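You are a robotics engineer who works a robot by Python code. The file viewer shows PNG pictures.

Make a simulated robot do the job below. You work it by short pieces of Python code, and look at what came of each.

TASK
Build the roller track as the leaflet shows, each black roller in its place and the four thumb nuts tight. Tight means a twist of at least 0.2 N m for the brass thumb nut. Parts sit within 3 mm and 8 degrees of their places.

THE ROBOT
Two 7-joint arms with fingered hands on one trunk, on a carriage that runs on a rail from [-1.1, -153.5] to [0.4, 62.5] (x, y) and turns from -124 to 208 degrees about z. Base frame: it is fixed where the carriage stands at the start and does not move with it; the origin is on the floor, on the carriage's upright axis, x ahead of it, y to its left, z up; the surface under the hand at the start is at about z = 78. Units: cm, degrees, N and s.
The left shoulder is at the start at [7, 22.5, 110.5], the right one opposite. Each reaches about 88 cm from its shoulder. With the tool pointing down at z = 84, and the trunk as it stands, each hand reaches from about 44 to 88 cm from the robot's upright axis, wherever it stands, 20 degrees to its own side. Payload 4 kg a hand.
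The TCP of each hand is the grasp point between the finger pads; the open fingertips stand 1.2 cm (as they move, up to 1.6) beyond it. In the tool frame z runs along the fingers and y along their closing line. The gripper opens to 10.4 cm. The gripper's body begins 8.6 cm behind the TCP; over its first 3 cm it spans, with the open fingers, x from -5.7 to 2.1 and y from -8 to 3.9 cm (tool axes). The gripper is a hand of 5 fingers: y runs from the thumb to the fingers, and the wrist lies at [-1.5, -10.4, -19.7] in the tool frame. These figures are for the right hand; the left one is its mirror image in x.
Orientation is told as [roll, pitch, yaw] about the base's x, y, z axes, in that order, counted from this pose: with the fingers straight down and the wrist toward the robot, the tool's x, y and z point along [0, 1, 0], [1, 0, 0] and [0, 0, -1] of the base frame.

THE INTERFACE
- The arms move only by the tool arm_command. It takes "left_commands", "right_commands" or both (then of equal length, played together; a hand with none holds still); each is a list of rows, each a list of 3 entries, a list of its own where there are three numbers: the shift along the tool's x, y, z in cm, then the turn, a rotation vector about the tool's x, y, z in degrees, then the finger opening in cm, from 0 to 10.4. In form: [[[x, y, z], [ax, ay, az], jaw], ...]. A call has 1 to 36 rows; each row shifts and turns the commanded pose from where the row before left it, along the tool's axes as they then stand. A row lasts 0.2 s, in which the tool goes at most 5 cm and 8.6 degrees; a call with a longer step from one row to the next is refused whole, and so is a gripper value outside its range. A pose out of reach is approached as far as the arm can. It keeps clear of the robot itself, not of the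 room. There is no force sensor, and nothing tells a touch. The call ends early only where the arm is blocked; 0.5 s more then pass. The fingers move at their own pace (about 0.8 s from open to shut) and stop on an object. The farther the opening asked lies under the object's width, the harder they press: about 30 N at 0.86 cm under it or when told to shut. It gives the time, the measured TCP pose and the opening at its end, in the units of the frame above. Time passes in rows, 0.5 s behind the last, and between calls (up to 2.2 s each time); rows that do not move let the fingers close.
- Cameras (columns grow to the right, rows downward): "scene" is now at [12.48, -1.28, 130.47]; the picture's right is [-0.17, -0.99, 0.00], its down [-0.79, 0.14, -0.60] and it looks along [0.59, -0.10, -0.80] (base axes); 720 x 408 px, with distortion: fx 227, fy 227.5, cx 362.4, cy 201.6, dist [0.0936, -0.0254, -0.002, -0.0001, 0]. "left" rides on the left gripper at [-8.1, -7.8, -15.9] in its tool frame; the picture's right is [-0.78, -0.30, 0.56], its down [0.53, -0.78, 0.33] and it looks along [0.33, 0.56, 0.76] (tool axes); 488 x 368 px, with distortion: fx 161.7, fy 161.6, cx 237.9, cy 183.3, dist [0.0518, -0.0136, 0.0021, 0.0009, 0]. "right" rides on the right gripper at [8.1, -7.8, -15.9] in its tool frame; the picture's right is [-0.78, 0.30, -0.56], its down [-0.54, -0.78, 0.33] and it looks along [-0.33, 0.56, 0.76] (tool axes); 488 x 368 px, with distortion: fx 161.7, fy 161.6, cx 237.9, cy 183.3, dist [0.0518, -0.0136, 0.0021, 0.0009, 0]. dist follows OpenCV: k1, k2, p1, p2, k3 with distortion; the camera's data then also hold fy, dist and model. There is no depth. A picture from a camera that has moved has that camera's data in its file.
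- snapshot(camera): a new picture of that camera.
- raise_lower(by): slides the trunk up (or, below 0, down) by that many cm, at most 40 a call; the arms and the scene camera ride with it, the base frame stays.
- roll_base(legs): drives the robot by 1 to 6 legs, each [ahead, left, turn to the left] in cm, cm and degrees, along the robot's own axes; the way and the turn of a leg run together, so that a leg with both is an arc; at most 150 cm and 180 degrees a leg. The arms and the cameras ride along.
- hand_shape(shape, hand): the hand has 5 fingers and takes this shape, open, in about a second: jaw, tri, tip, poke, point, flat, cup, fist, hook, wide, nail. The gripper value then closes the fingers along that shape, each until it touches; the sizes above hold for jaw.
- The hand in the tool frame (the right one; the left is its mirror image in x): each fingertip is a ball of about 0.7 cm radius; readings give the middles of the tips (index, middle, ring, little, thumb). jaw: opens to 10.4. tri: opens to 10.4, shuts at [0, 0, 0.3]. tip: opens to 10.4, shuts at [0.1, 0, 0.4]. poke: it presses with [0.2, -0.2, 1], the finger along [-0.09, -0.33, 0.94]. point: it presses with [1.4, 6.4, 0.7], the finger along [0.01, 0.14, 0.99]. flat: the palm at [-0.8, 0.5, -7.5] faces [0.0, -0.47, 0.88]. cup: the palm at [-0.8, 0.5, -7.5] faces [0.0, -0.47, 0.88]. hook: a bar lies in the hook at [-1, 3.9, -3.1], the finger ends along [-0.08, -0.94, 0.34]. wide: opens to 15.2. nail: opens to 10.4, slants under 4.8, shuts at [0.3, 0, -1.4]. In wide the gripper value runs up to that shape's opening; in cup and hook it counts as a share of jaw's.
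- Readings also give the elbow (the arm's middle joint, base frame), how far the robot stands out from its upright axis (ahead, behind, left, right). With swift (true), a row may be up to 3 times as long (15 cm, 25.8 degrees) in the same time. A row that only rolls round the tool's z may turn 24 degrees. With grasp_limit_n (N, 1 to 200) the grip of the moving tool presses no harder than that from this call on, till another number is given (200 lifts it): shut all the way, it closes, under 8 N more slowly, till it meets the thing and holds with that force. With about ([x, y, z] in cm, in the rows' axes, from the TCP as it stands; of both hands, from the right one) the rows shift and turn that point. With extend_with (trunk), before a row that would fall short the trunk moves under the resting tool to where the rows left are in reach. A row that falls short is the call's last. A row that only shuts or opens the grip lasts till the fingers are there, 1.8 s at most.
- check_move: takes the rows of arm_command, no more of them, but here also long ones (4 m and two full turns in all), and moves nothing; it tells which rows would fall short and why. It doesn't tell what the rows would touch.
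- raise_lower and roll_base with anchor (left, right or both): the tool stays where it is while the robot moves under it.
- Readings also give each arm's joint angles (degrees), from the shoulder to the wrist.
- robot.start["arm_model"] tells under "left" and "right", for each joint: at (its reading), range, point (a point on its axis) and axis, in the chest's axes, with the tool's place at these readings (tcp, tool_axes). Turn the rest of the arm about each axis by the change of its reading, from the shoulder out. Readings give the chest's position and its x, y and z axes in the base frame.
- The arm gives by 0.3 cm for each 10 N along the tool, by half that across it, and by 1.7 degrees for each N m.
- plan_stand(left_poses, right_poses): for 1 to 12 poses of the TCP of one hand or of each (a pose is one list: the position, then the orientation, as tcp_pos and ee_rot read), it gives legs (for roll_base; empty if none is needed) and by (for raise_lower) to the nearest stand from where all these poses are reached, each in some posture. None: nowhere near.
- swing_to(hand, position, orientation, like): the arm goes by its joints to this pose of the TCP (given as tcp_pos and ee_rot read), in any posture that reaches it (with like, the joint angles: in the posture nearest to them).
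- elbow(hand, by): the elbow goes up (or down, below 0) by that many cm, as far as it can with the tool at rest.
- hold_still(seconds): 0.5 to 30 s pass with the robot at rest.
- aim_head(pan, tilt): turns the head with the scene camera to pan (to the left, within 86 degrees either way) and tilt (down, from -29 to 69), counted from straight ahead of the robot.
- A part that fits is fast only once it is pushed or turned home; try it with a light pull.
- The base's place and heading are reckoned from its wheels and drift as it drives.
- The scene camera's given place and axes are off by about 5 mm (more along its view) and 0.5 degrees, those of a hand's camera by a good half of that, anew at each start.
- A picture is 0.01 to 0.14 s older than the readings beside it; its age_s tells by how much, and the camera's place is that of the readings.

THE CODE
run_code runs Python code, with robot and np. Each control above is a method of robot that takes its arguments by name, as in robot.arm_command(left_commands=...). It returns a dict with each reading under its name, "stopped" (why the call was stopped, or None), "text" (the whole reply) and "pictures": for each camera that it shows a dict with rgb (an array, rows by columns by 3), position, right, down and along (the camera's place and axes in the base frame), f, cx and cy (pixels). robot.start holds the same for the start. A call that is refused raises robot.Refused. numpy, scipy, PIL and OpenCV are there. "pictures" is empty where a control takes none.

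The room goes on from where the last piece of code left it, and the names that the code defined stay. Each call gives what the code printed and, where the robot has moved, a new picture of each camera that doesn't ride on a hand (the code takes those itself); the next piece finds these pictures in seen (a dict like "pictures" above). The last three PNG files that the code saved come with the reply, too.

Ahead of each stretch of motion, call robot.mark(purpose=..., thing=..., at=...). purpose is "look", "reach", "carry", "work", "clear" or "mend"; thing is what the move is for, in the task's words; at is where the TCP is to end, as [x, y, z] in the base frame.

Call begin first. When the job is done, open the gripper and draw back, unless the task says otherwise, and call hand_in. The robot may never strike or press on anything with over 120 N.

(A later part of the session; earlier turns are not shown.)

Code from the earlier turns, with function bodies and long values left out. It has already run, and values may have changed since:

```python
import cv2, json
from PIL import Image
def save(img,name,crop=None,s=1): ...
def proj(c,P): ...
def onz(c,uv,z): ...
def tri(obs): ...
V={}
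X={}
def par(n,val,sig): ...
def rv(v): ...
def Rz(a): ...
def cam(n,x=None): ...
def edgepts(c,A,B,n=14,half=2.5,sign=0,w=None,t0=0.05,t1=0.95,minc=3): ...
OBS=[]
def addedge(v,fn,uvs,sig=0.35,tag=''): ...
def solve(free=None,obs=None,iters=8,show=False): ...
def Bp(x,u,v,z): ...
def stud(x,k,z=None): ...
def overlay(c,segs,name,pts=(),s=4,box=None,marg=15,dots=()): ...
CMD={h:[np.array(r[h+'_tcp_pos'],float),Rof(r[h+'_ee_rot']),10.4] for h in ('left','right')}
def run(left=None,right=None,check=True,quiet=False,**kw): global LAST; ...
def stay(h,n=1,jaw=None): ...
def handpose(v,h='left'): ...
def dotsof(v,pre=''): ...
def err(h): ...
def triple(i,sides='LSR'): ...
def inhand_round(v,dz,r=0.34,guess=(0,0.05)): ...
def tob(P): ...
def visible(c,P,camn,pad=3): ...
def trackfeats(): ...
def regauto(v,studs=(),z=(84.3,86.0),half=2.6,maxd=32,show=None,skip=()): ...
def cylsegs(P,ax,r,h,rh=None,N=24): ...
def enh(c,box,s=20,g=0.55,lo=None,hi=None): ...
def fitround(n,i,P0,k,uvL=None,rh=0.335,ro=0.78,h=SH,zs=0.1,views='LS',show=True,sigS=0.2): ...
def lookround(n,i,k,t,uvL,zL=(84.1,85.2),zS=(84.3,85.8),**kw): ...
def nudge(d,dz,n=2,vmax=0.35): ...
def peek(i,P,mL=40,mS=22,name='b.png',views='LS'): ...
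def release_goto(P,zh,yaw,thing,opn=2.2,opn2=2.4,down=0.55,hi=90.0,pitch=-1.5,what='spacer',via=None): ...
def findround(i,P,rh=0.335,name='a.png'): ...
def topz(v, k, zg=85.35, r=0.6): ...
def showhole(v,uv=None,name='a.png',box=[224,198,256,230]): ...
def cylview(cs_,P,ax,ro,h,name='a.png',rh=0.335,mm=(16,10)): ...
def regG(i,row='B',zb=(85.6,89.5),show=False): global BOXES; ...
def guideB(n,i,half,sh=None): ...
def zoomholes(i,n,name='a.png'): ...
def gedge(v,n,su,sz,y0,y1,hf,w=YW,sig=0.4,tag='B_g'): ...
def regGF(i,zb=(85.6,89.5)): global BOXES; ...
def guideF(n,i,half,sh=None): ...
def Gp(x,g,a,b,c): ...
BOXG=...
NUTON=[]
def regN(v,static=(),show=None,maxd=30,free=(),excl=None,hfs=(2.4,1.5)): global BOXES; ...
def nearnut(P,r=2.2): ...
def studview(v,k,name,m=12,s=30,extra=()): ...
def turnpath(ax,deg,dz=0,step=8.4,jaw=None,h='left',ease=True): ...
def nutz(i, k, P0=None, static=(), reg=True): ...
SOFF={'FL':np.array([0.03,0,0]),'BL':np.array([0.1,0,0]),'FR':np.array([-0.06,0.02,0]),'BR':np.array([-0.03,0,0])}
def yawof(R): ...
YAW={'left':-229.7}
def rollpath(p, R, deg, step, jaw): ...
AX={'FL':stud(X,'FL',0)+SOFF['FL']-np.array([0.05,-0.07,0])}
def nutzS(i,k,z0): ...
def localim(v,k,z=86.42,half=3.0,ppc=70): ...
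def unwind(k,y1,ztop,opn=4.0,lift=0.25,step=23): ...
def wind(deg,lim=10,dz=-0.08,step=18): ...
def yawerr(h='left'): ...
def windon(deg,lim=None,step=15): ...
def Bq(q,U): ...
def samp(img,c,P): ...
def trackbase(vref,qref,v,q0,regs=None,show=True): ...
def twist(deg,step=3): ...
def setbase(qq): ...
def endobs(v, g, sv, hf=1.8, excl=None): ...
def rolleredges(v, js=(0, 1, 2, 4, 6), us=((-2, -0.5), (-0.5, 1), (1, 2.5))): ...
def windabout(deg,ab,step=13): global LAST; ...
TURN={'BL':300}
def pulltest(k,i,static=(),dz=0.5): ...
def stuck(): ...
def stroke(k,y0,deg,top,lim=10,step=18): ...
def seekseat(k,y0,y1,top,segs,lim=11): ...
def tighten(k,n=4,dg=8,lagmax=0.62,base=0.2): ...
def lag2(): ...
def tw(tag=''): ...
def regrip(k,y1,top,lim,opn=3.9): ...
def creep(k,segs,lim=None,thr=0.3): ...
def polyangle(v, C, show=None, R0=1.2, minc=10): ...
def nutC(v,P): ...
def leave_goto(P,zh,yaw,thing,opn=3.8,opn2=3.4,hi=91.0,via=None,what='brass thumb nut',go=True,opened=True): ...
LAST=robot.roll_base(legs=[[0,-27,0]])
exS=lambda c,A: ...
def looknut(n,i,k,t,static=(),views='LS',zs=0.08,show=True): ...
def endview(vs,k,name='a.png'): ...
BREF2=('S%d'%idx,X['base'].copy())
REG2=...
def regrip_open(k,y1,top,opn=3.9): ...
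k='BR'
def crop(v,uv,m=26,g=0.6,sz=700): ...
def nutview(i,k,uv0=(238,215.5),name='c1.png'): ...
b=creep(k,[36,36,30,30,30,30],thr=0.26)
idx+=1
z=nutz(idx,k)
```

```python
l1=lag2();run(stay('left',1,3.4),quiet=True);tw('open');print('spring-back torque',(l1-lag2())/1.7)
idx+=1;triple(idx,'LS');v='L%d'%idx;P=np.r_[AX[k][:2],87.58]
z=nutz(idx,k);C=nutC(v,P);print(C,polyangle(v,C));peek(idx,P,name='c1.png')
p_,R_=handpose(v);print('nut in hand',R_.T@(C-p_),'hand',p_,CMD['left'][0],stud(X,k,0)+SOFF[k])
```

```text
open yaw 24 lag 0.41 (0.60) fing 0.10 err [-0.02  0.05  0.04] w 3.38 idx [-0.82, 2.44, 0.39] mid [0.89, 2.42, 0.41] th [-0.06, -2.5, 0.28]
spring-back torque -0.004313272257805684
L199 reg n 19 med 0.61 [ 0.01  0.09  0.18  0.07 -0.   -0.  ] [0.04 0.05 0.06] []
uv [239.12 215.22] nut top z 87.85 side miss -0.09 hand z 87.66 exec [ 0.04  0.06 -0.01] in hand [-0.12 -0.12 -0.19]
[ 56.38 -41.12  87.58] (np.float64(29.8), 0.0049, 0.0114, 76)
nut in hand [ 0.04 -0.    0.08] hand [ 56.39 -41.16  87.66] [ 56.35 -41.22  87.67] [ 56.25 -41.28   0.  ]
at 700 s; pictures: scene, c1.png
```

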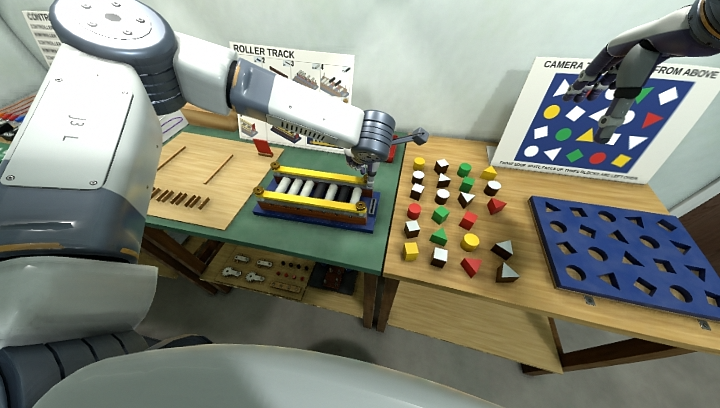

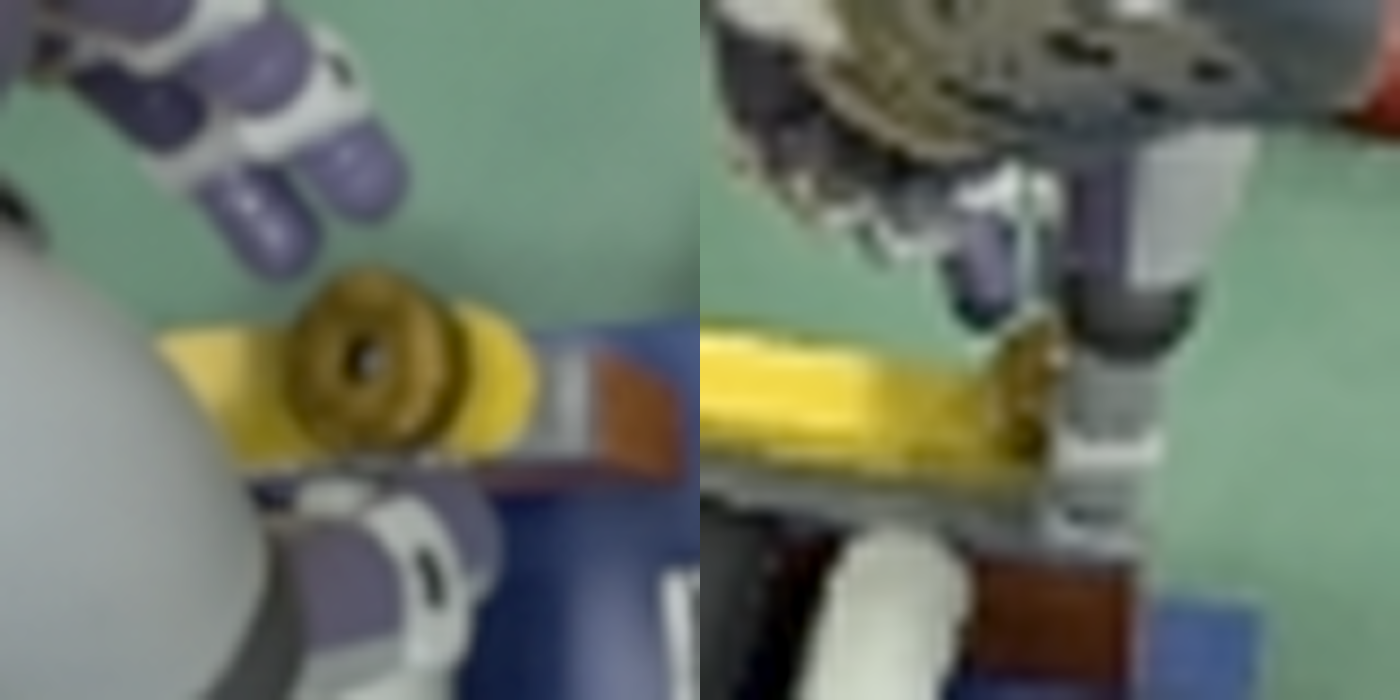

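```python
b0=lag2()
run(stay('left',1,0.0),grasp_limit_n=12,quiet=True);tw('grip')
b=creep(k,[30,30,30,30,30],thr=0.3)
idx+=1;triple(idx,'LS');z=nutz(idx,k);nutzS(idx,k,z);peek(idx,np.r_[AX[k][:2],z],name='c1.png')
qq=trackbase(*BREF2,'S%d'%idx,X['base'],regs=REG2);print(b,YAW,TURN)
```

```text
grip yaw 24 lag 0.41 (0.60) fing -0.03 err [-0.04  0.05  0.  ] w 1.71 idx [-0.99, 1.38, 0.41] mid [0.87, 1.37, 0.38] th [-0.03, -1.84, 0.25]
1566 yaw -6 lag 0.45 (0.70) fing 0.37 err [-0.04 -0.02 -0.09] w 1.61 idx [-0.99, 1.38, 0.41] mid [0.92, 1.25, 0.36] th [-0.4, -1.85, 0.3]
L200 reg n 16 med 0.41 [ 0.08  0.12 -0.1  -0.02 -0.02 -0.03] [0.04 0.04 0.06] []
uv [239.04 215.06] nut top z 87.78 side miss -0.09 hand z 87.55 exec [ 0.1  -0.09 -0.12] in hand [-0.06 -0.13 -0.23]
S nut top z 87.42 side -0.16
S200 base [ 50.84 -27.99   1.91] shift [0.07 0.03 0.16] rms [0.14 0.11 0.12 0.18 0.17 0.09 0.07 0.19 0.31]
True {'left': -6} {'BL': 1619, 'FR': 1617, 'BR': 1566}
at 702 s; pictures: scene, c1.png
```

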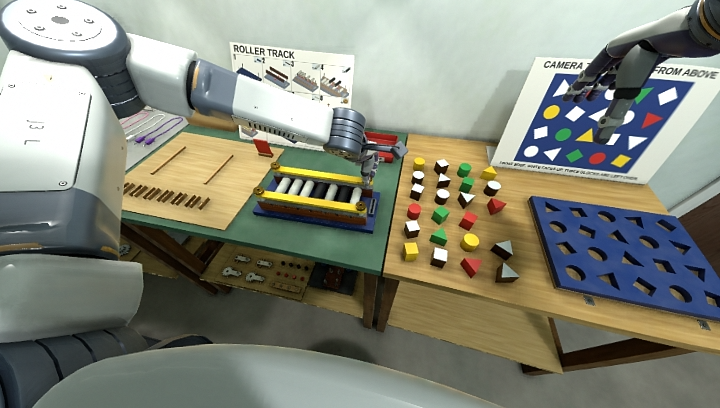

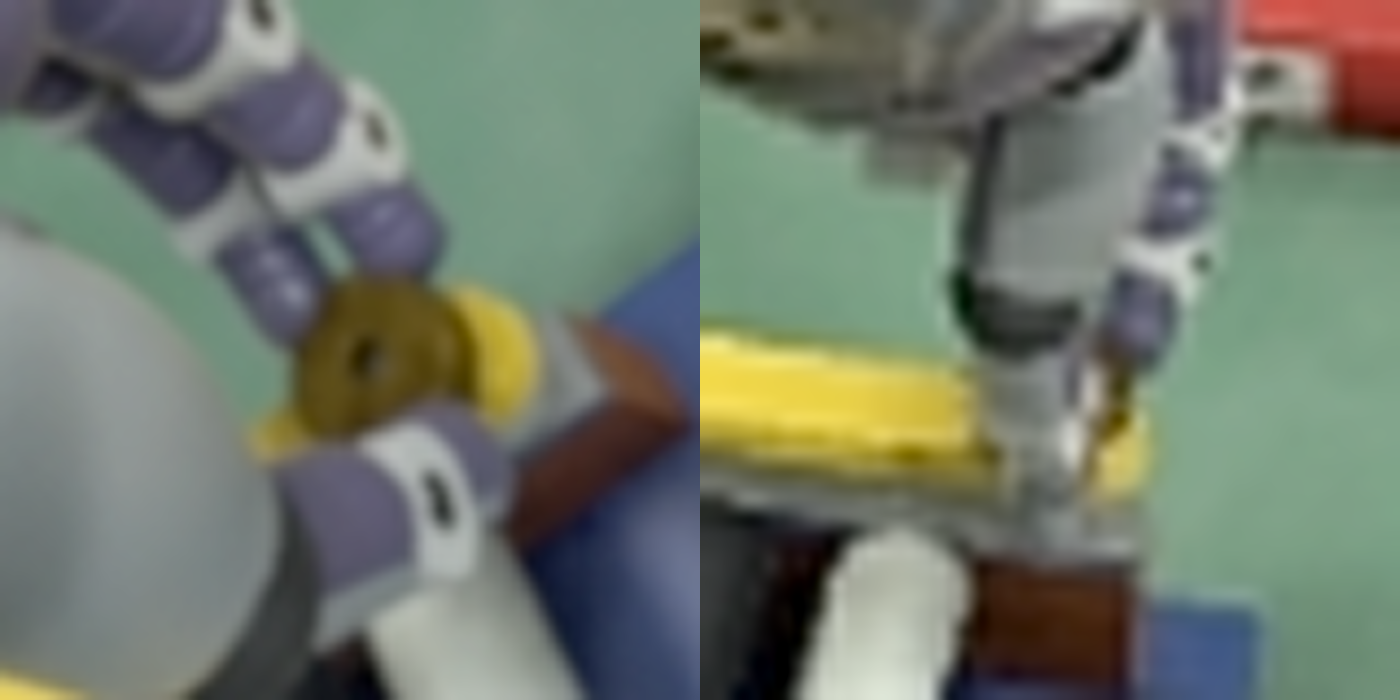

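```python
p0,R_=CMD['left'][0].copy(),CMD['left'][1]
pA=p0+R_@np.array([0.17,-0.06,0])+[0,0,0.06]
run([(p0,R_,3.4),(pA,R_,3.0)],quiet=True);tw('free');b0=lag2();e00=err('left')[:2].copy()
idx+=1;triple(idx,'LS');v='L%d'%idx;z=nutz(idx,k);C=nutC(v,P);print(C,polyangle(v,C))
run(stay('left',1,0.0),grasp_limit_n=30,quiet=True);tw('grip')
for j in range(7):
    twist(6,6)
    t=np.array(LAST['left_fingertips'])
    if t[4,1]>-1.2 or t[4,0]<-0.55 or np.hypot(*(err('left')[:2]-e00))>0.33 or lag2()-b0>0.75: break
print('torque est',(lag2()-b0)/1.7)
```

```text
free yaw -6 lag 0.38 (0.60) fing 0.02 err [ 0.09 -0.05 -0.14] w 3.01 idx [-0.94, 2.18, 0.39] mid [0.92, 2.35, 0.47] th [-0.03, -2.31, 0.24]
L201 reg n 19 med 0.38 [ 0.06  0.13 -0.14  0.04  0.03 -0.03] [0.03 0.04 0.05] []
uv [240.79 214.21] nut top z 87.73 side miss -0.07 hand z 87.64 exec [ 0.05  0.04 -0.09] in hand [-0.33 -0.03 -0.09]
[ 56.38 -41.27  87.58] (np.float64(24.4), 0.0042, 0.0203, 77)
grip yaw -6 lag 0.37 (0.60) fing 0.00 err [ 0.14 -0.08  0.  ] w 1.52 idx [-0.85, 1.36, 0.42] mid [0.89, 1.24, 0.4] th [0.02, -1.79, 0.3]
 yaw -12 lag 0.36 (0.60) fing 0.13 err [ 0.11 -0.07 -0.05] w 1.4 idx [-0.78, 1.4, 0.42] mid [0.97, 1.08, 0.35] th [-0.04, -1.66, 0.31]
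 yaw -18 lag 0.91 (1.20) fing -0.29 err [ 0.22  0.29 -0.07] w 1.1 idx [-1.27, 1.28, 0.4] mid [0.48, 1.06, 0.33] th [-0.11, -1.72, 0.14]
torque est 0.31239150777017044
at 706 s; pictures: scene
```

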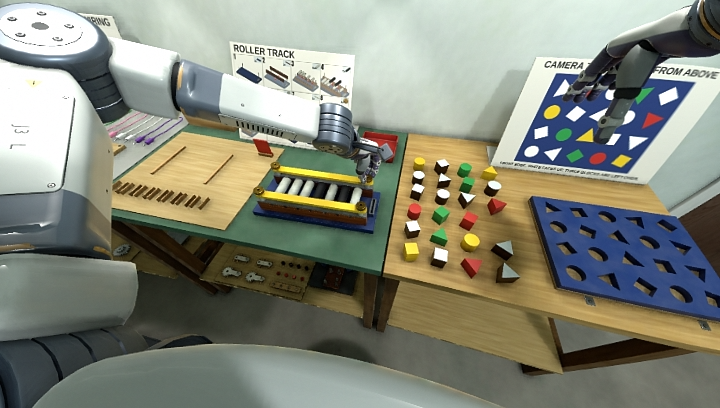

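```python
idx+=1;triple(idx,'LS');peek(idx,P,name='c2.png')
l1=lag2();run(stay('left',1,3.4),quiet=True);tw('open');print('spring-back torque',(l1-lag2())/1.7)
idx+=1;triple(idx,'LS');v='L%d'%idx
qq=trackbase(*BREF2,'S%d'%idx,X['base'],regs=REG2)
z=nutz(idx,k);C=nutC(v,P);print(C,polyangle(v,C));peek(idx,P,name='c1.png')
p_,R_=handpose(v);print('nut in hand',R_.T@(C-p_),'hand',p_,CMD['left'][0],stud(X,k,0)+SOFF[k])
```

```text
open yaw -18 lag 0.43 (0.70) fing -0.04 err [ 0.03 -0.22 -0.21] w 3.52 idx [-0.89, 2.51, 0.41] mid [0.75, 2.49, 0.38] th [-0.03, -2.52, 0.28]
spring-back torque 0.28490644413507593
S203 base [ 50.84 -27.99   1.88] shift [0.07 0.03 0.13] rms [0.16 0.11 0.12 0.16 0.17 0.09 0.09 0.21 0.23]
L203 reg n 22 med 0.27 [ 0.05  0.01  0.    0.08 -0.02 -0.02] [0.03 0.04 0.05] []
uv [240.09 212.91] nut top z 87.79 side miss -0.13 hand z 87.58 exec [ 0.11 -0.01 -0.15] in hand [-0.36  0.   -0.21]
[ 56.45 -41.32  87.58] (np.float64(6.6), 0.0138, 0.0168, 77)
nut in hand [-0.25  0.11  0.  ] hand [ 56.42 -41.05  87.58] [ 56.31 -41.04  87.73] [ 56.25 -41.28   0.  ]
at 708 s; pictures: scene, c2.png, c1.png
```

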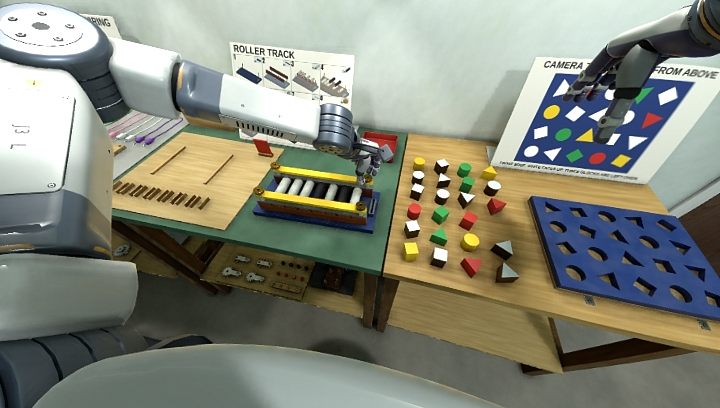

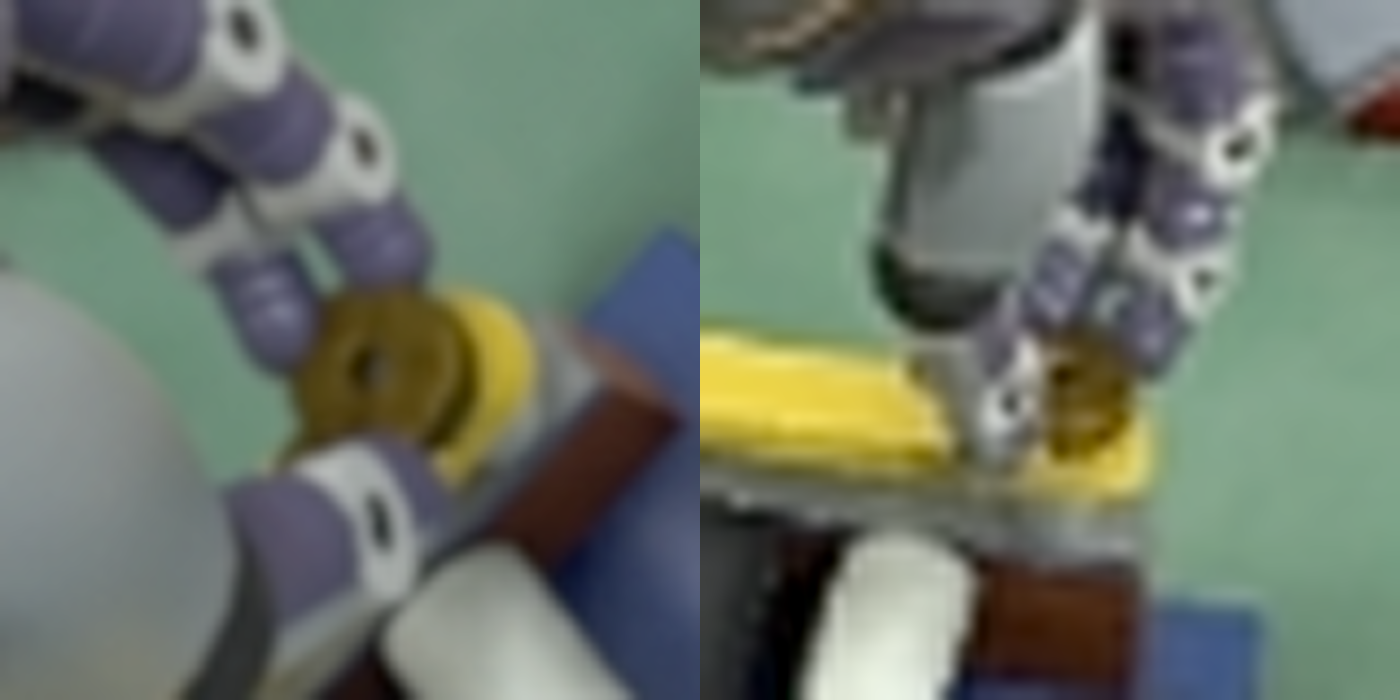

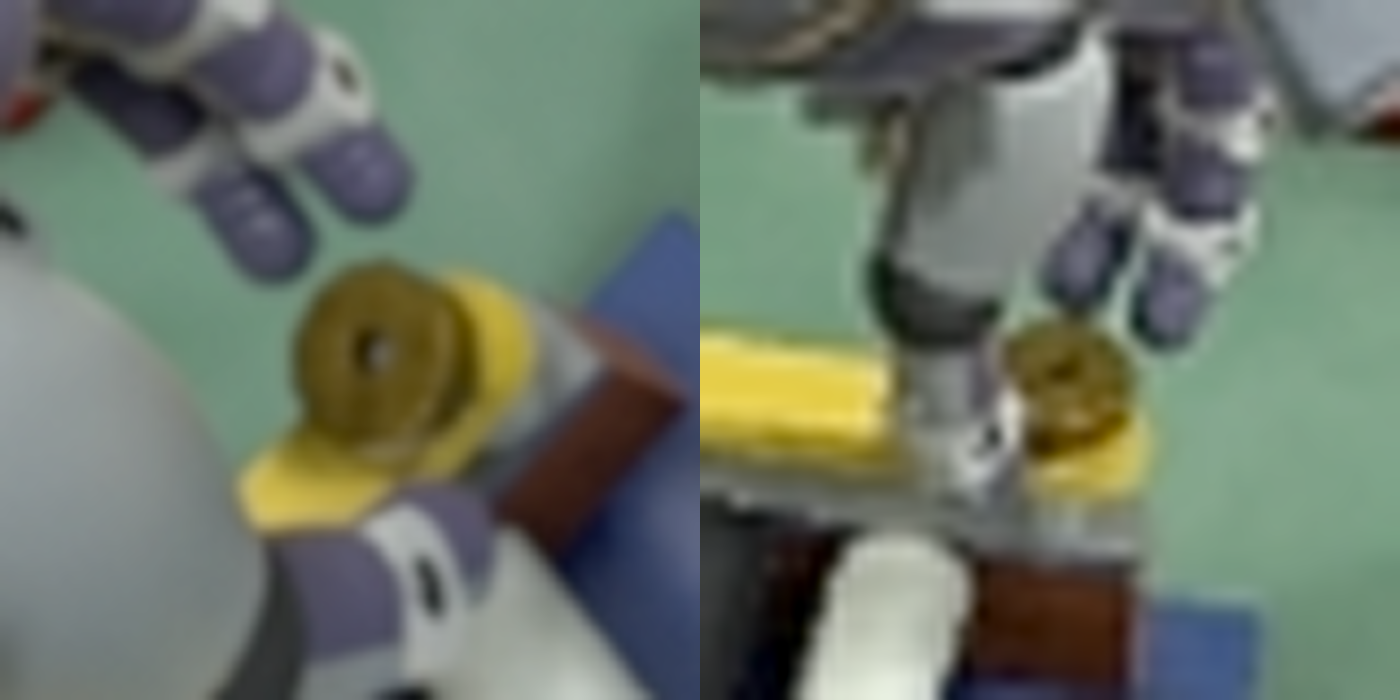

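```python
p0,R_=CMD['left'][0].copy(),CMD['left'][1]
pA=p0+R_@np.array([-0.15,0.04,0])+[0,0,0.03]
run([(pA,R_,3.0)],quiet=True);tw('free');b0=lag2();e00=err('left')[:2].copy()
idx+=1;triple(idx,'LS');v='L%d'%idx;z=nutz(idx,k);C=nutC(v,P);p_,R_=handpose(v);print(C,polyangle(v,C),'in hand',R_.T@(C-p_))
run(stay('left',1,0.0),grasp_limit_n=28,quiet=True);tw('grip')
for j in range(8):
    twist(6,6)
    t=np.array(LAST['left_fingertips'])
    if t[4,1]>-1.2 or t[4,0]<-0.55 or np.hypot(*(err('left')[:2]-e00))>0.33 or lag2()-b0>0.75: break
print('torque est',(lag2()-b0)/1.7)
```

```text
free yaw -18 lag 0.45 (0.70) fing 0.04 err [-0.07  0.06 -0.06] w 3.2 idx [-0.74, 2.11, 0.3] mid [0.85, 2.23, 0.28] th [0.01, -1.89, 0.2]
L204 reg n 21 med 0.23 [ 0.07  0.03 -0.08 -0.04 -0.   -0.03] [0.03 0.04 0.05] []
uv [239.64 213.66] nut top z 87.79 side miss -0.08 hand z 87.67 exec [ 0.04 -0.01 -0.09] in hand [-0.16 -0.01 -0.12]
[ 56.43 -41.29  87.58] (np.float64(9.7), 0.0169, 0.0164, 76) in hand [-0.06  0.11  0.09]
grip yaw -18 lag 0.49 (0.70) fing 0.06 err [-0.02  0.07 -0.03] w 2.5 idx [-0.82, 2.1, 0.47] mid [0.91, 1.53, 0.47] th [-0.01, -2.25, 0.33]
 yaw -24 lag 0.26 (0.50) fing 0.23 err [ 0.    0.08 -0.04] w 1.86 idx [-0.81, 1.57, 0.27] mid [0.9, 1.2, 0.28] th [-0.19, -1.54, 0.2]
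 yaw -30 lag 0.86 (1.10) fing 0.26 err [ 0.01  0.18 -0.18] w 1.66 idx [-0.94, 1.59, 0.3] mid [0.86, 1.18, 0.28] th [-0.3, -1.57, 0.21]
 yaw -36 lag 0.43 (0.60) fing 0.35 err [ 0.01 -0.   -0.12] w 1.65 idx [-0.94, 1.59, 0.3] mid [1.01, 1.04, 0.22] th [-0.31, -1.48, 0.28]
 yaw -42 lag 0.78 (1.00) fing 0.44 err [ 0.    0.02 -0.13] w 1.64 idx [-0.94, 1.59, 0.3] mid [1.01, 1.04, 0.22] th [-0.4, -1.55, 0.24]
 yaw -48 lag 0.63 (0.90) fing 0.33 err [ 0.01 -0.02 -0.14] w 1.69 idx [-0.87, 1.58, 0.3] mid [1.01, 1.04, 0.22] th [-0.26, -1.47, 0.14]
 yaw -54 lag 0.67 (0.90) fing 0.21 err [ 0.03  0.23 -0.07] w 1.64 idx [-0.96, 1.61, 0.26] mid [0.91, 1.02, 0.34] th [-0.23, -1.49, 0.22]
 yaw -60 lag 0.50 (0.80) fing 0.06 err [ 0.04  0.19 -0.07] w 1.64 idx [-0.89, 1.58, 0.29] mid [0.91, 1.08, 0.32] th [-0.05, -1.55, 0.14]
 yaw -66 lag 0.60 (0.80) fing 0.08 err [ 0.04  0.19 -0.06] w 1.61 idx [-0.89, 1.58, 0.29] mid [0.91, 1.08, 0.32] th [-0.07, -1.51, 0.22]
torque est 0.09131314294906832
at 715 s; pictures: scene
```

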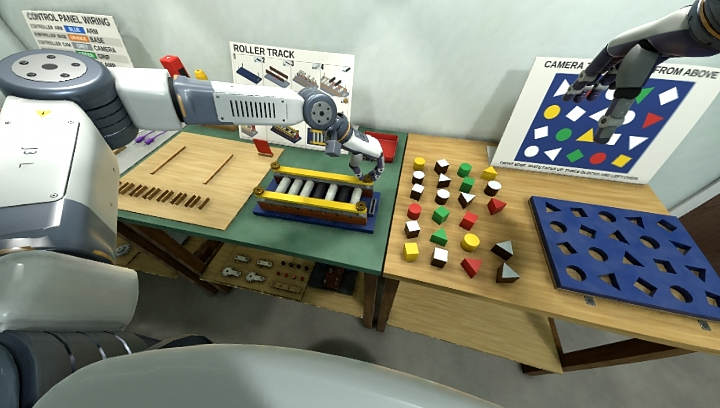

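```python
l1=lag2();run(stay('left',1,3.4),quiet=True);tw('open');print('spring-back torque',(l1-lag2())/1.7)
idx+=1;triple(idx,'LS');v='L%d'%idx
qq=trackbase(*BREF2,'S%d'%idx,X['base'],regs=REG2)
z=nutz(idx,k);C=nutC(v,P);print(C,polyangle(v,C));peek(idx,P,name='c1.png');nutzS(idx,k,87.6)
p_,R_=handpose(v);print('nut in hand',R_.T@(C-p_),'hand',p_,CMD['left'][0],stud(X,k,0)+SOFF[k])
def topview(v,C,r=1.7,n=340):
    c=cam(v);g=np.linspace(-r,r,n);xx,yy=np.meshgrid(-g,-g,indexing='ij');Q=np.c_[C[0]+xx.ravel(),C[1]+yy.ravel(),np.full(n*n,C[2])]
    uv=proj(c,Q).reshape(n,n,2).astype(np.float32);a=cv2.remap(c['rgb'],uv[...,0],uv[...,1],cv2.INTER_CUBIC);return (255*(a/255.)**0.7).astype(np.uint8)
Image.fromarray(np.hstack([topview(v_,nutC(v_,P)) for v_ in ('L201','L203','L204',v)])).save('c2.png')
```

```text
open yaw -66 lag 0.08 (0.30) fing -0.09 err [-0.14 -0.1  -0.25] w 3.45 idx [-0.96, 2.33, 0.37] mid [0.95, 2.45, 0.48] th [0.08, -2.47, 0.28]
spring-back torque 0.3081388959596361
S205 base [ 50.85 -27.98   1.88] shift [0.08 0.04 0.13] rms [0.25 0.15 0.17 0.17 0.19 0.14 0.14 0.18 0.22]
L205 reg n 26 med 0.21 [ 0.01  0.02 -0.06  0.02 -0.02 -0.02] [0.03 0.06 0.03] []
uv [239.   214.34] nut top z 87.82 side miss -0.05 hand z 87.7 exec [-0.02 -0.1  -0.06] in hand [-0.05  0.01 -0.13]
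[ 56.4  -41.39  87.58] (np.float64(12.9), 0.0083, 0.0056, 77)
S nut top z 87.64 side -0.06
nut in hand [0.07 0.14 0.12] hand [ 56.28 -41.3   87.7 ] [ 56.3  -41.2   87.76] [ 56.25 -41.28   0.  ]
at 716 s; pictures: scene, c1.png, c2.png
```

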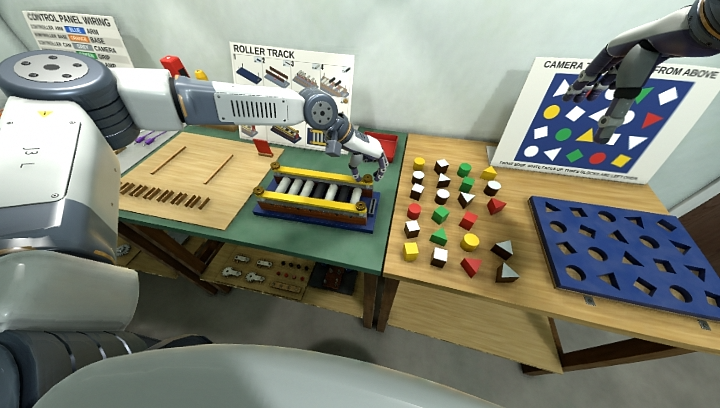

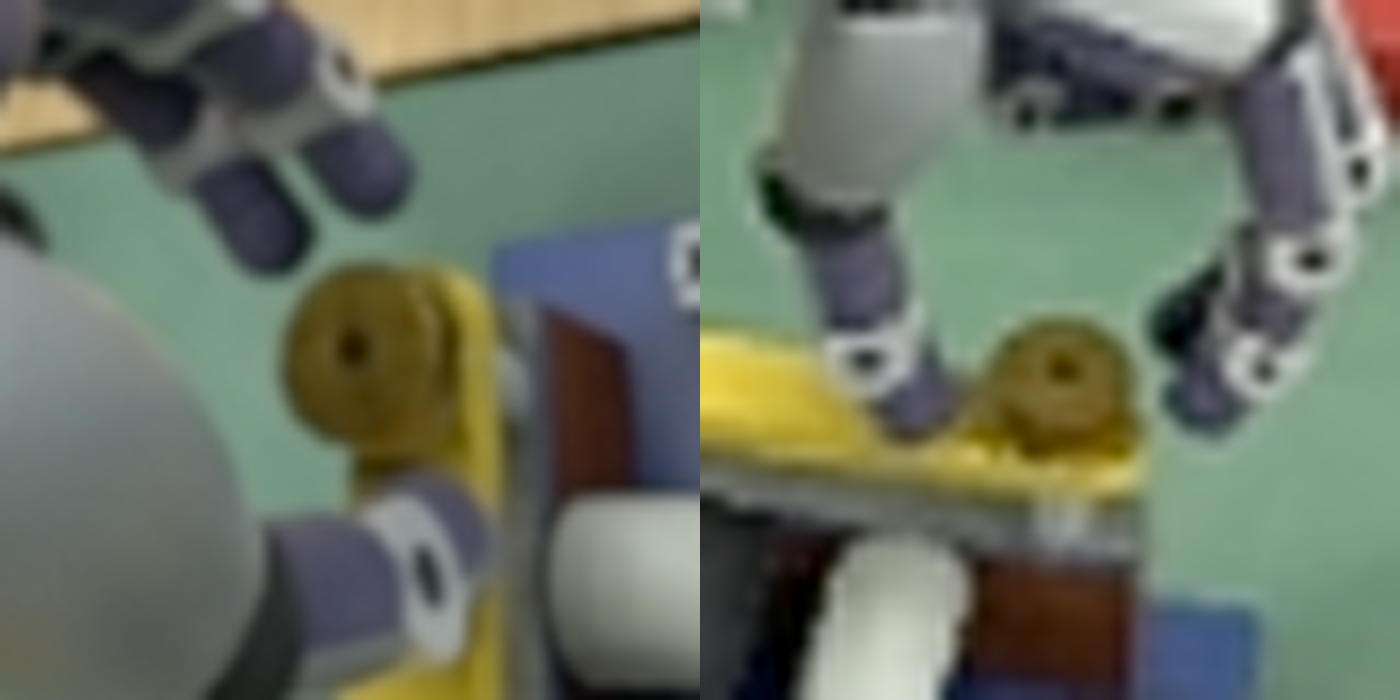

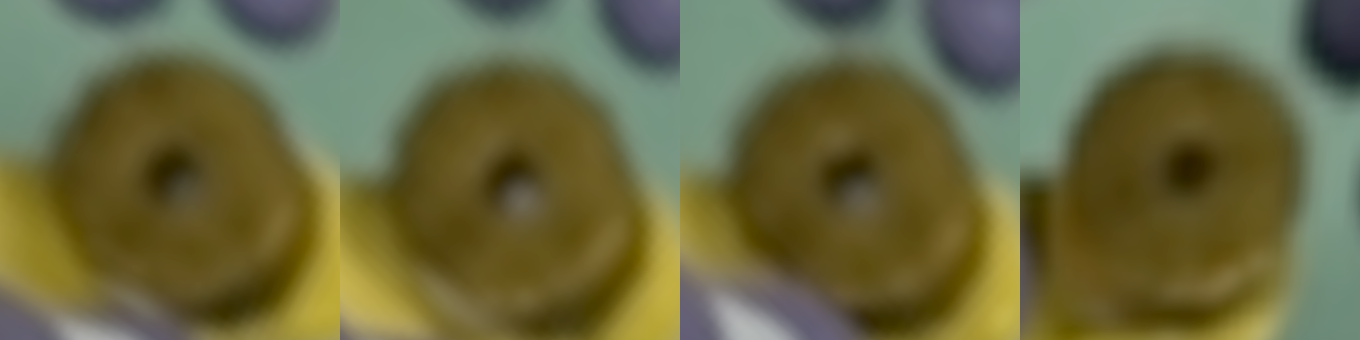

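```python
NUTON.append('BR');setbase([50.85,-27.98,1.9])
RS=np.array([68.7,-2.1,81.5])
cands=[]
for v in V:
    c=cam(v);d=RS-c['position'];dist=np.linalg.norm(d)
    if d@c['along']<0.35*dist: continue
    uv=proj(c,RS);h,w=c['rgb'].shape[:2]
    if not(12<uv[0]<w-12 and 12<uv[1]<h-12): continue
    x,y=int(uv[0]),int(uv[1]);m=int(c['f']*4.5/dist)+2;a=c['rgb'][max(0,y-m):y+m,max(0,x-m):x+m].astype(int)
    n=((a[...,0]>1.8*a[...,1])&(a[...,0]>1.8*a[...,2])&(a[...,0]>60)).sum()
    cands.append((n,v,round(dist),np.round(c['position'],0).tolist()))
cands.sort(reverse=True)
for cnd in cands[:40]: print(cnd)
```

```text
(np.int64(2894), 'L10', 22, [59.0, 11.0, 97.0])
(np.int64(2822), 'L113', 24, [56.0, 10.0, 97.0])
(np.int64(2553), 'L114', 24, [56.0, 9.0, 99.0])
(np.int64(2400), 'L3', 22, [59.0, 8.0, 99.0])
(np.int64(2340), 'L102', 26, [51.0, 10.0, 96.0])
(np.int64(2313), 'L9', 24, [59.0, 10.0, 99.0])
(np.int64(1991), 'L101', 27, [51.0, 10.0, 98.0])
(np.int64(1965), 'L103', 28, [51.0, 10.0, 98.0])
(np.int64(1964), 'L67', 29, [48.0, 10.0, 97.0])
(np.int64(1746), 'L68', 29, [48.0, 10.0, 99.0])
(np.int64(1729), 'L17', 22, [63.0, 9.0, 100.0])
(np.int64(1521), 'L53', 32, [44.0, 10.0, 98.0])
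(np.int64(1420), 'L54', 33, [44.0, 10.0, 99.0])
(np.int64(1147), 'L97', 35, [37.0, 2.0, 95.0])
(np.int64(1129), 'L145', 39, [36.0, -8.0, 103.0])
(np.int64(1087), 'L80', 32, [48.0, -6.0, 105.0])
(np.int64(1086), 'L80b', 32, [47.0, -6.0, 105.0])
(np.int64(1012), 'L144', 40, [36.0, -9.0, 103.0])
(np.int64(1000), 'L2', 29, [60.0, 10.0, 106.0])
(np.int64(994), 'L185', 37, [35.0, -9.0, 96.0])
(np.int64(929), 'L96', 36, [37.0, 2.0, 98.0])
(np.int64(842), 'L148', 22, [53.0, -9.0, 95.0])
(np.int64(809), 'L184', 39, [34.0, -9.0, 98.0])
(np.int64(780), 'L142', 41, [35.0, -10.0, 104.0])
(np.int64(767), 'L143', 41, [35.0, -10.0, 103.0])
(np.int64(689), 'L139', 36, [51.0, -24.0, 103.0])
(np.int64(683), 'L136', 36, [51.0, -24.0, 103.0])
(np.int64(666), 'L134', 36, [51.0, -24.0, 104.0])
(np.int64(660), 'L130', 36, [51.0, -24.0, 104.0])
(np.int64(655), 'L132', 36, [51.0, -24.0, 104.0])
(np.int64(605), 'L152', 23, [65.0, -8.0, 103.0])
(np.int64(596), 'L153', 23, [65.0, -8.0, 103.0])
(np.int64(548), 'L147', 23, [54.0, -9.0, 98.0])
(np.int64(324), 'L0', 53, [43.0, 16.0, 124.0])
(np.int64(305), 'L78', 34, [42.0, -16.0, 98.0])
(np.int64(294), 'L161', 35, [53.0, -25.0, 103.0])
(np.int64(278), 'L38', 59, [30.0, 40.0, 95.0])
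(np.int64(264), 'L162', 36, [53.0, -25.0, 103.0])
(np.int64(264), 'L151', 28, [65.0, -20.0, 103.0])
(np.int64(260), 'R0', 54, [45.0, -17.0, 127.0])
at 716 s; pictures: none, as the robot has not moved
```

```python
def cropat(v,P,half=5.0,sz=350,g=0.75):
    c=cam(v);uv=proj(c,P);m=c['f']*half/((P-c['position'])@c['along'])*1.0;s=2*m/sz
    M=np.array([[s,0,uv[0]-m],[0,s,uv[1]-m]]);a=cv2.warpAffine(c['rgb'],M,(sz,sz),flags=cv2.INTER_CUBIC|cv2.WARP_INVERSE_MAP)
    a=(255*(a/255.)**g).astype(np.uint8);cv2.putText(a,v,(4,16),0,0.55,(255,255,0),1);return a
vs=['L10','L3','L17','L102','L67','L148','L152','L147','L130','L80','L185','S185']
ims=[cropat(v,RS) for v in vs]
Image.fromarray(np.vstack([np.hstack(ims[j:j+4]) for j in (0,4,8)])).save('c1.png')
```

```text
at 716 s; pictures: c1.png
```

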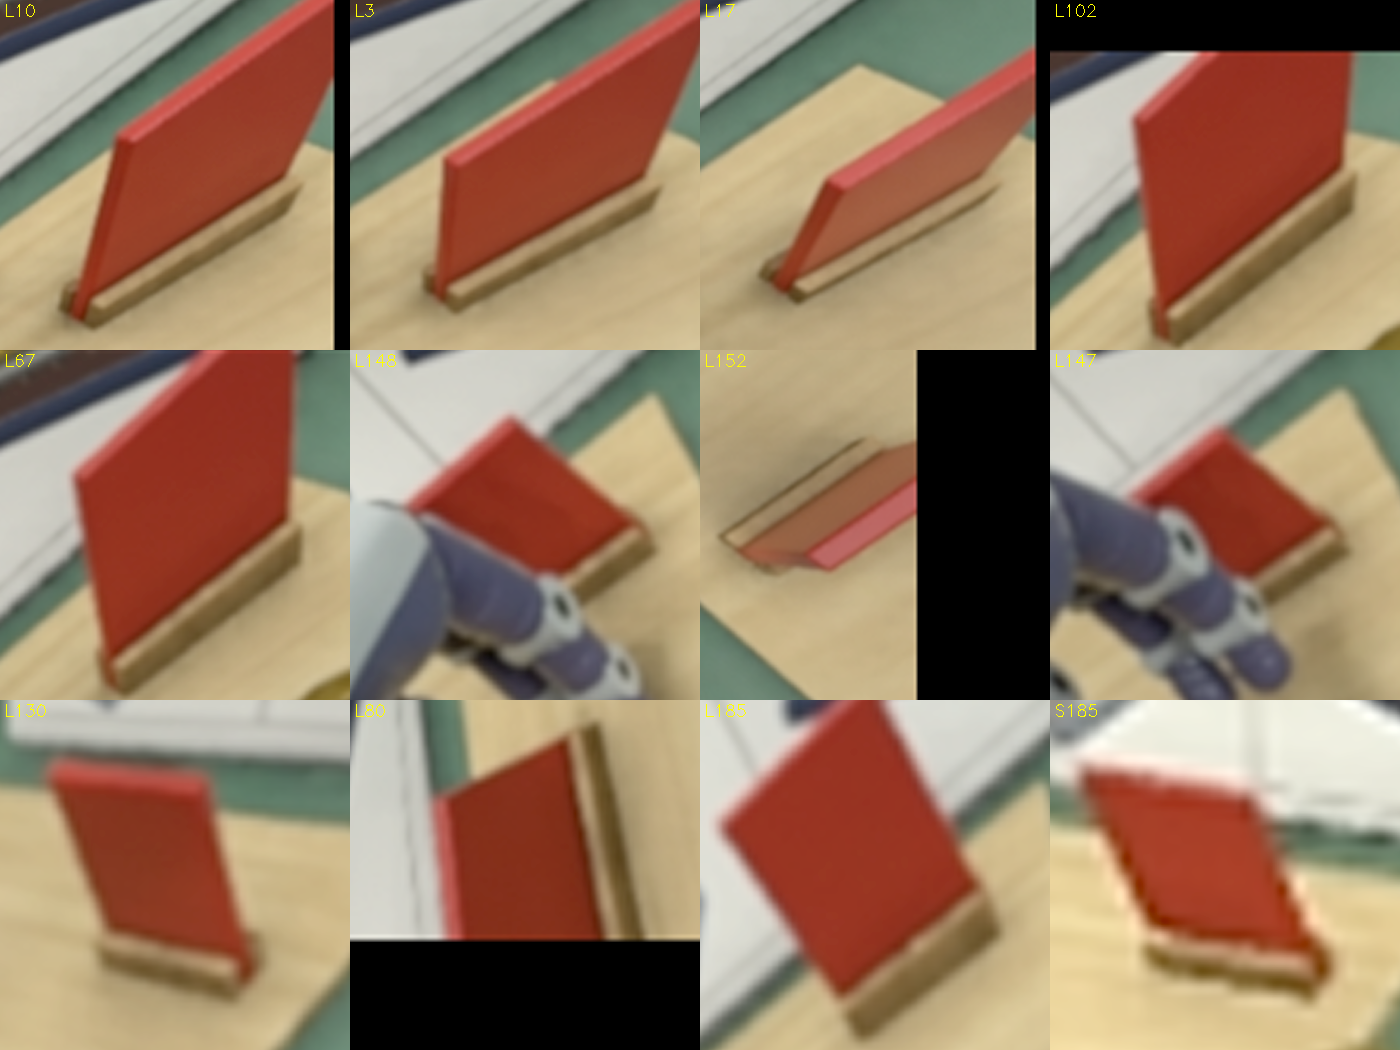

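```python
par('rdim',[2.5,0.25,84.5],[0.5,0.1,1.5])
par('redA',[68.7,-2.0,0,0],[1,1,6,2]);par('redB',[68.7,-2.0,0,0],[1,1,6,2]);par('red',[68.7,-2.1,0,0],[1,1,6,2])
def RP(x,n,sx,sy,dz):
    # sx: across the thickness, sy: along the width, dz: below the top
    r=x[n];d=x['rdim'];Q=Rz(r[2])@rv([0,r[3],0]);return np.array([r[0],r[1],78.8])+Q@np.array([sx*d[1],sy*d[0],d[2]-78.8-dz])
# start values from corner picks in the crops
def cropuv(v,xy,half=5.0,sz=350):
    c=cam(v);uv=proj(c,RS);m=c['f']*half/((RS-c['position'])@c['along']);return uv-m+np.array(xy)*2*m/sz
print(tri([(cam('L130'),cropuv('L130',(55,80))),(cam('L67'),cropuv('L67',(82,130))),(cam('L10'),cropuv('L10',(133,140))),(cam('L3'),cropuv('L3',(108,165)))]))
print(tri([(cam('L130'),cropuv('L130',(205,92))),(cam('L148'),cropuv('L148',(165,78))),(cam('S185'),cropuv('S185',(200,103)))]))
print(tri([(cam('L185'),cropuv('L185',(25,125))),(cam('S185'),cropuv('S185',(30,75)))]))
```

```text
(array([67.96,  0.32, 84.88]), [array([-0.2,  0.5]), array([ 0.3, -0. ]), array([-0.9,  0.1]), array([-0.2, -0.8])])
(array([68.31, -4.23, 84.54]), [array([-0.3,  0.6]), array([-0.5, -0. ]), array([ 0.2, -0.1])])
(array([67.67,  0.18, 85.06]), [array([0.2, 0.1]), array([-0.1, -0.1])])
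at 716 s; pictures: none, as the robot has not moved
```

```python
par('rdim',[2.3,0.25,84.8],[0.4,0.1,1.0])
for n in ('redA','redB','red'): par(n,[68.3,-2.0,3,0],[1,1,6,1.5])
RW=(1.2,-1.2,0)
def redobs(v,n,half=2.5,dzmax=4.3,skip=(),PF=None):
    PF=PF or RP;c=cam(v);OBS[:]=[o for o in OBS if not(o[0]==v and o[5].startswith('red_'))]
    O=PF(X,n,0,0,0);ex=PF(X,n,1,0,0)-O;ey=PF(X,n,0,1,0)-O;d=c['position']-O
    cx=d@ex/(ex@ex);cy=d@ey/(ey@ey);s=np.sign(cx)   # side of the plate that the camera sees
    E=[('top',(lambda s:lambda x:(PF(x,n,-s,-1,0),PF(x,n,-s,1,0)))(s),3)]
    for sy in (1,-1):
        sx=-s if cy*sy>1 else s
        E.append(('v%d'%sy,(lambda sx,sy:lambda x:(PF(x,n,sx,sy,0.3),PF(x,n,sx,sy,dzmax)))(sx,sy),3))
    for nm,fn,m in E:
        if nm in skip: continue
        addedge(v,fn,edgepts(c,*fn(X),n=m,half=half,w=RW,t0=0.08,t1=0.92,minc=15),0.35,'red_'+nm)
    return E
VS={'L10':'redA','L3':'redA','L17':'redA','L67':'redA','L53':'redA','L101':'redB','L130':'redB','L136':'redB','L145':'redB','L184':'red','L185':'red','S184':'red','S185':'red'}
for hf in (4,2.5,1.5):
    for v,n in VS.items(): redobs(v,n,hf)
    ob=[o for o in OBS if o[5].startswith('red_')]
    solve(free=['rdim','redA','redB','red']+(['v_'+v for v in VS if v in ('L184','L185','L67','L53','L10','L3','L17')] if hf<4 else []),obs=ob,show=hf<2)
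def boxsegs(PF,n,H=6.0): 
    s=[]
    for a in (1,-1):
        for b in (1,-1): s.append((PF(X,n,a,b,0),PF(X,n,a,b,H)))
        for h in (0,H): s+= [(PF(X,n,a,-1,h),PF(X,n,a,1,h)),(PF(X,n,-1,a,h),PF(X,n,1,a,h))]
    return s
def ovl(v,n,sz=350,PF=None):
    c=cam(v);im=overlay(c,boxsegs(PF or RP,n),None,s=8,marg=6,dots=dotsof(v,'red_'));f=sz/max(im.shape[:2]);im=cv2.resize(im,None,fx=f,fy=f,interpolation=cv2.INTER_AREA)
    o=np.zeros((sz,sz,3),np.uint8);o[:im.shape[0],:im.shape[1]]=im[:sz,:sz];return o
ims=[ovl(v,n) for v,n in VS.items() if v!='S184']
Image.fromarray(np.vstack([np.hstack(ims[j:j+4]) for j in (0,4,8)])).save('c1.png')
```

```text
rms 1.44 n 91
rms 0.96 n 98
rms 0.63 n 96
rdim [ 2.4   0.25 85.11] [0.02 0.02 0.04]
redA [67.9  -1.93 -0.08 -0.21] [0.07 0.05 0.46 0.46]
redB [68.03 -2.07 -2.42  0.72] [0.05 0.01 0.41 0.72]
red [68.02 -2.06 -0.97 -0.45] [0.14 0.06 1.18 1.23]
at 716 s; pictures: c1.png
```

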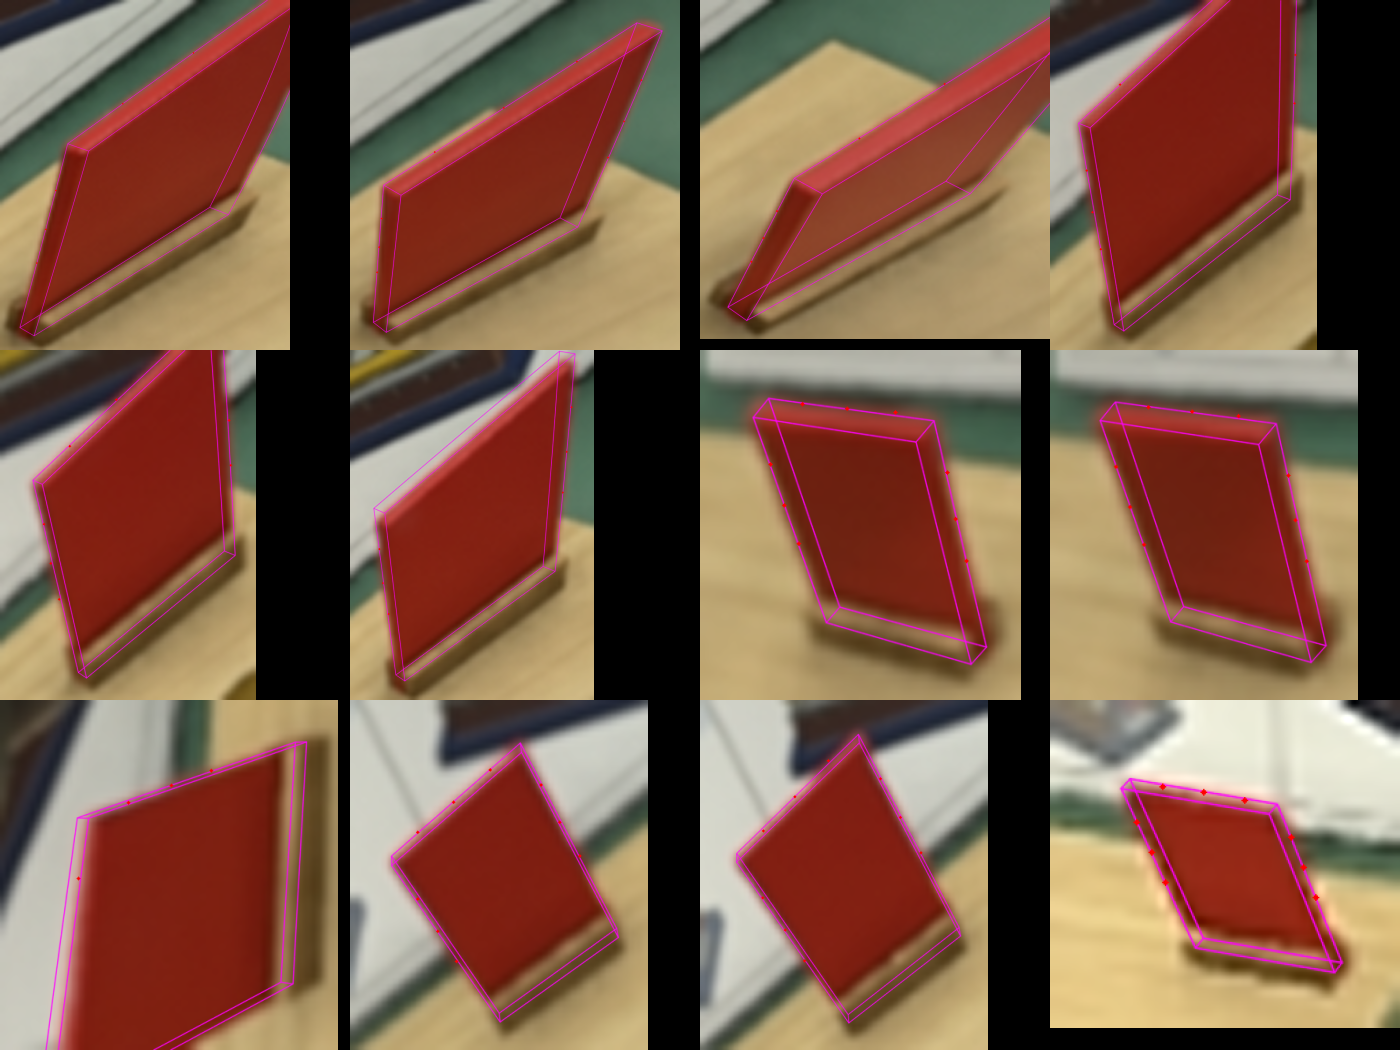

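```python
s=cam('S185');save(s['rgb'],'c1.png',(215,30,375,175),6)
print(BOXG)
ims=[cropat(v,Bp(X,0.02,-15.89,81.54),half=4.2,sz=450) for v in ('L169','L172','L177','L180','L186','L193')]
Image.fromarray(np.vstack([np.hstack(ims[:3]),np.hstack(ims[3:])])).save('c2.png')
for uv in [(240,139),(348,154)]: print(onz(s,np.array(uv,float),78.3))
```

```text
[((-5.85, -4.15), (-15, 15), (80, 83.85)), ((4.15, 5.85), (-15, 15), (80, 83.85)), ((-4.1, 4.1), (-11.9, 11.9), (82, 84.25)), ((4.1850000000000005, 5.785), (12.68, 14.280000000000001), (83.8, 85.7)), ((4.1850000000000005, 5.785), (-14.280000000000001, -12.68), (83.8, 85.7)), ((-5.785, -4.1850000000000005), (12.68, 14.280000000000001), (83.8, 85.7)), ((-5.785, -4.1850000000000005), (-14.280000000000001, -12.68), (83.8, 85.7)), ((-6.0, -3.95), (-14.9, 14.9), (85.8, 86.4)), ((4.0, 6.05), (-14.9, 14.9), (85.7, 86.3))]
[74.63 11.86 78.3 ]
[ 75.65 -30.12  78.3 ]
at 716 s; pictures: c1.png, c2.png
```

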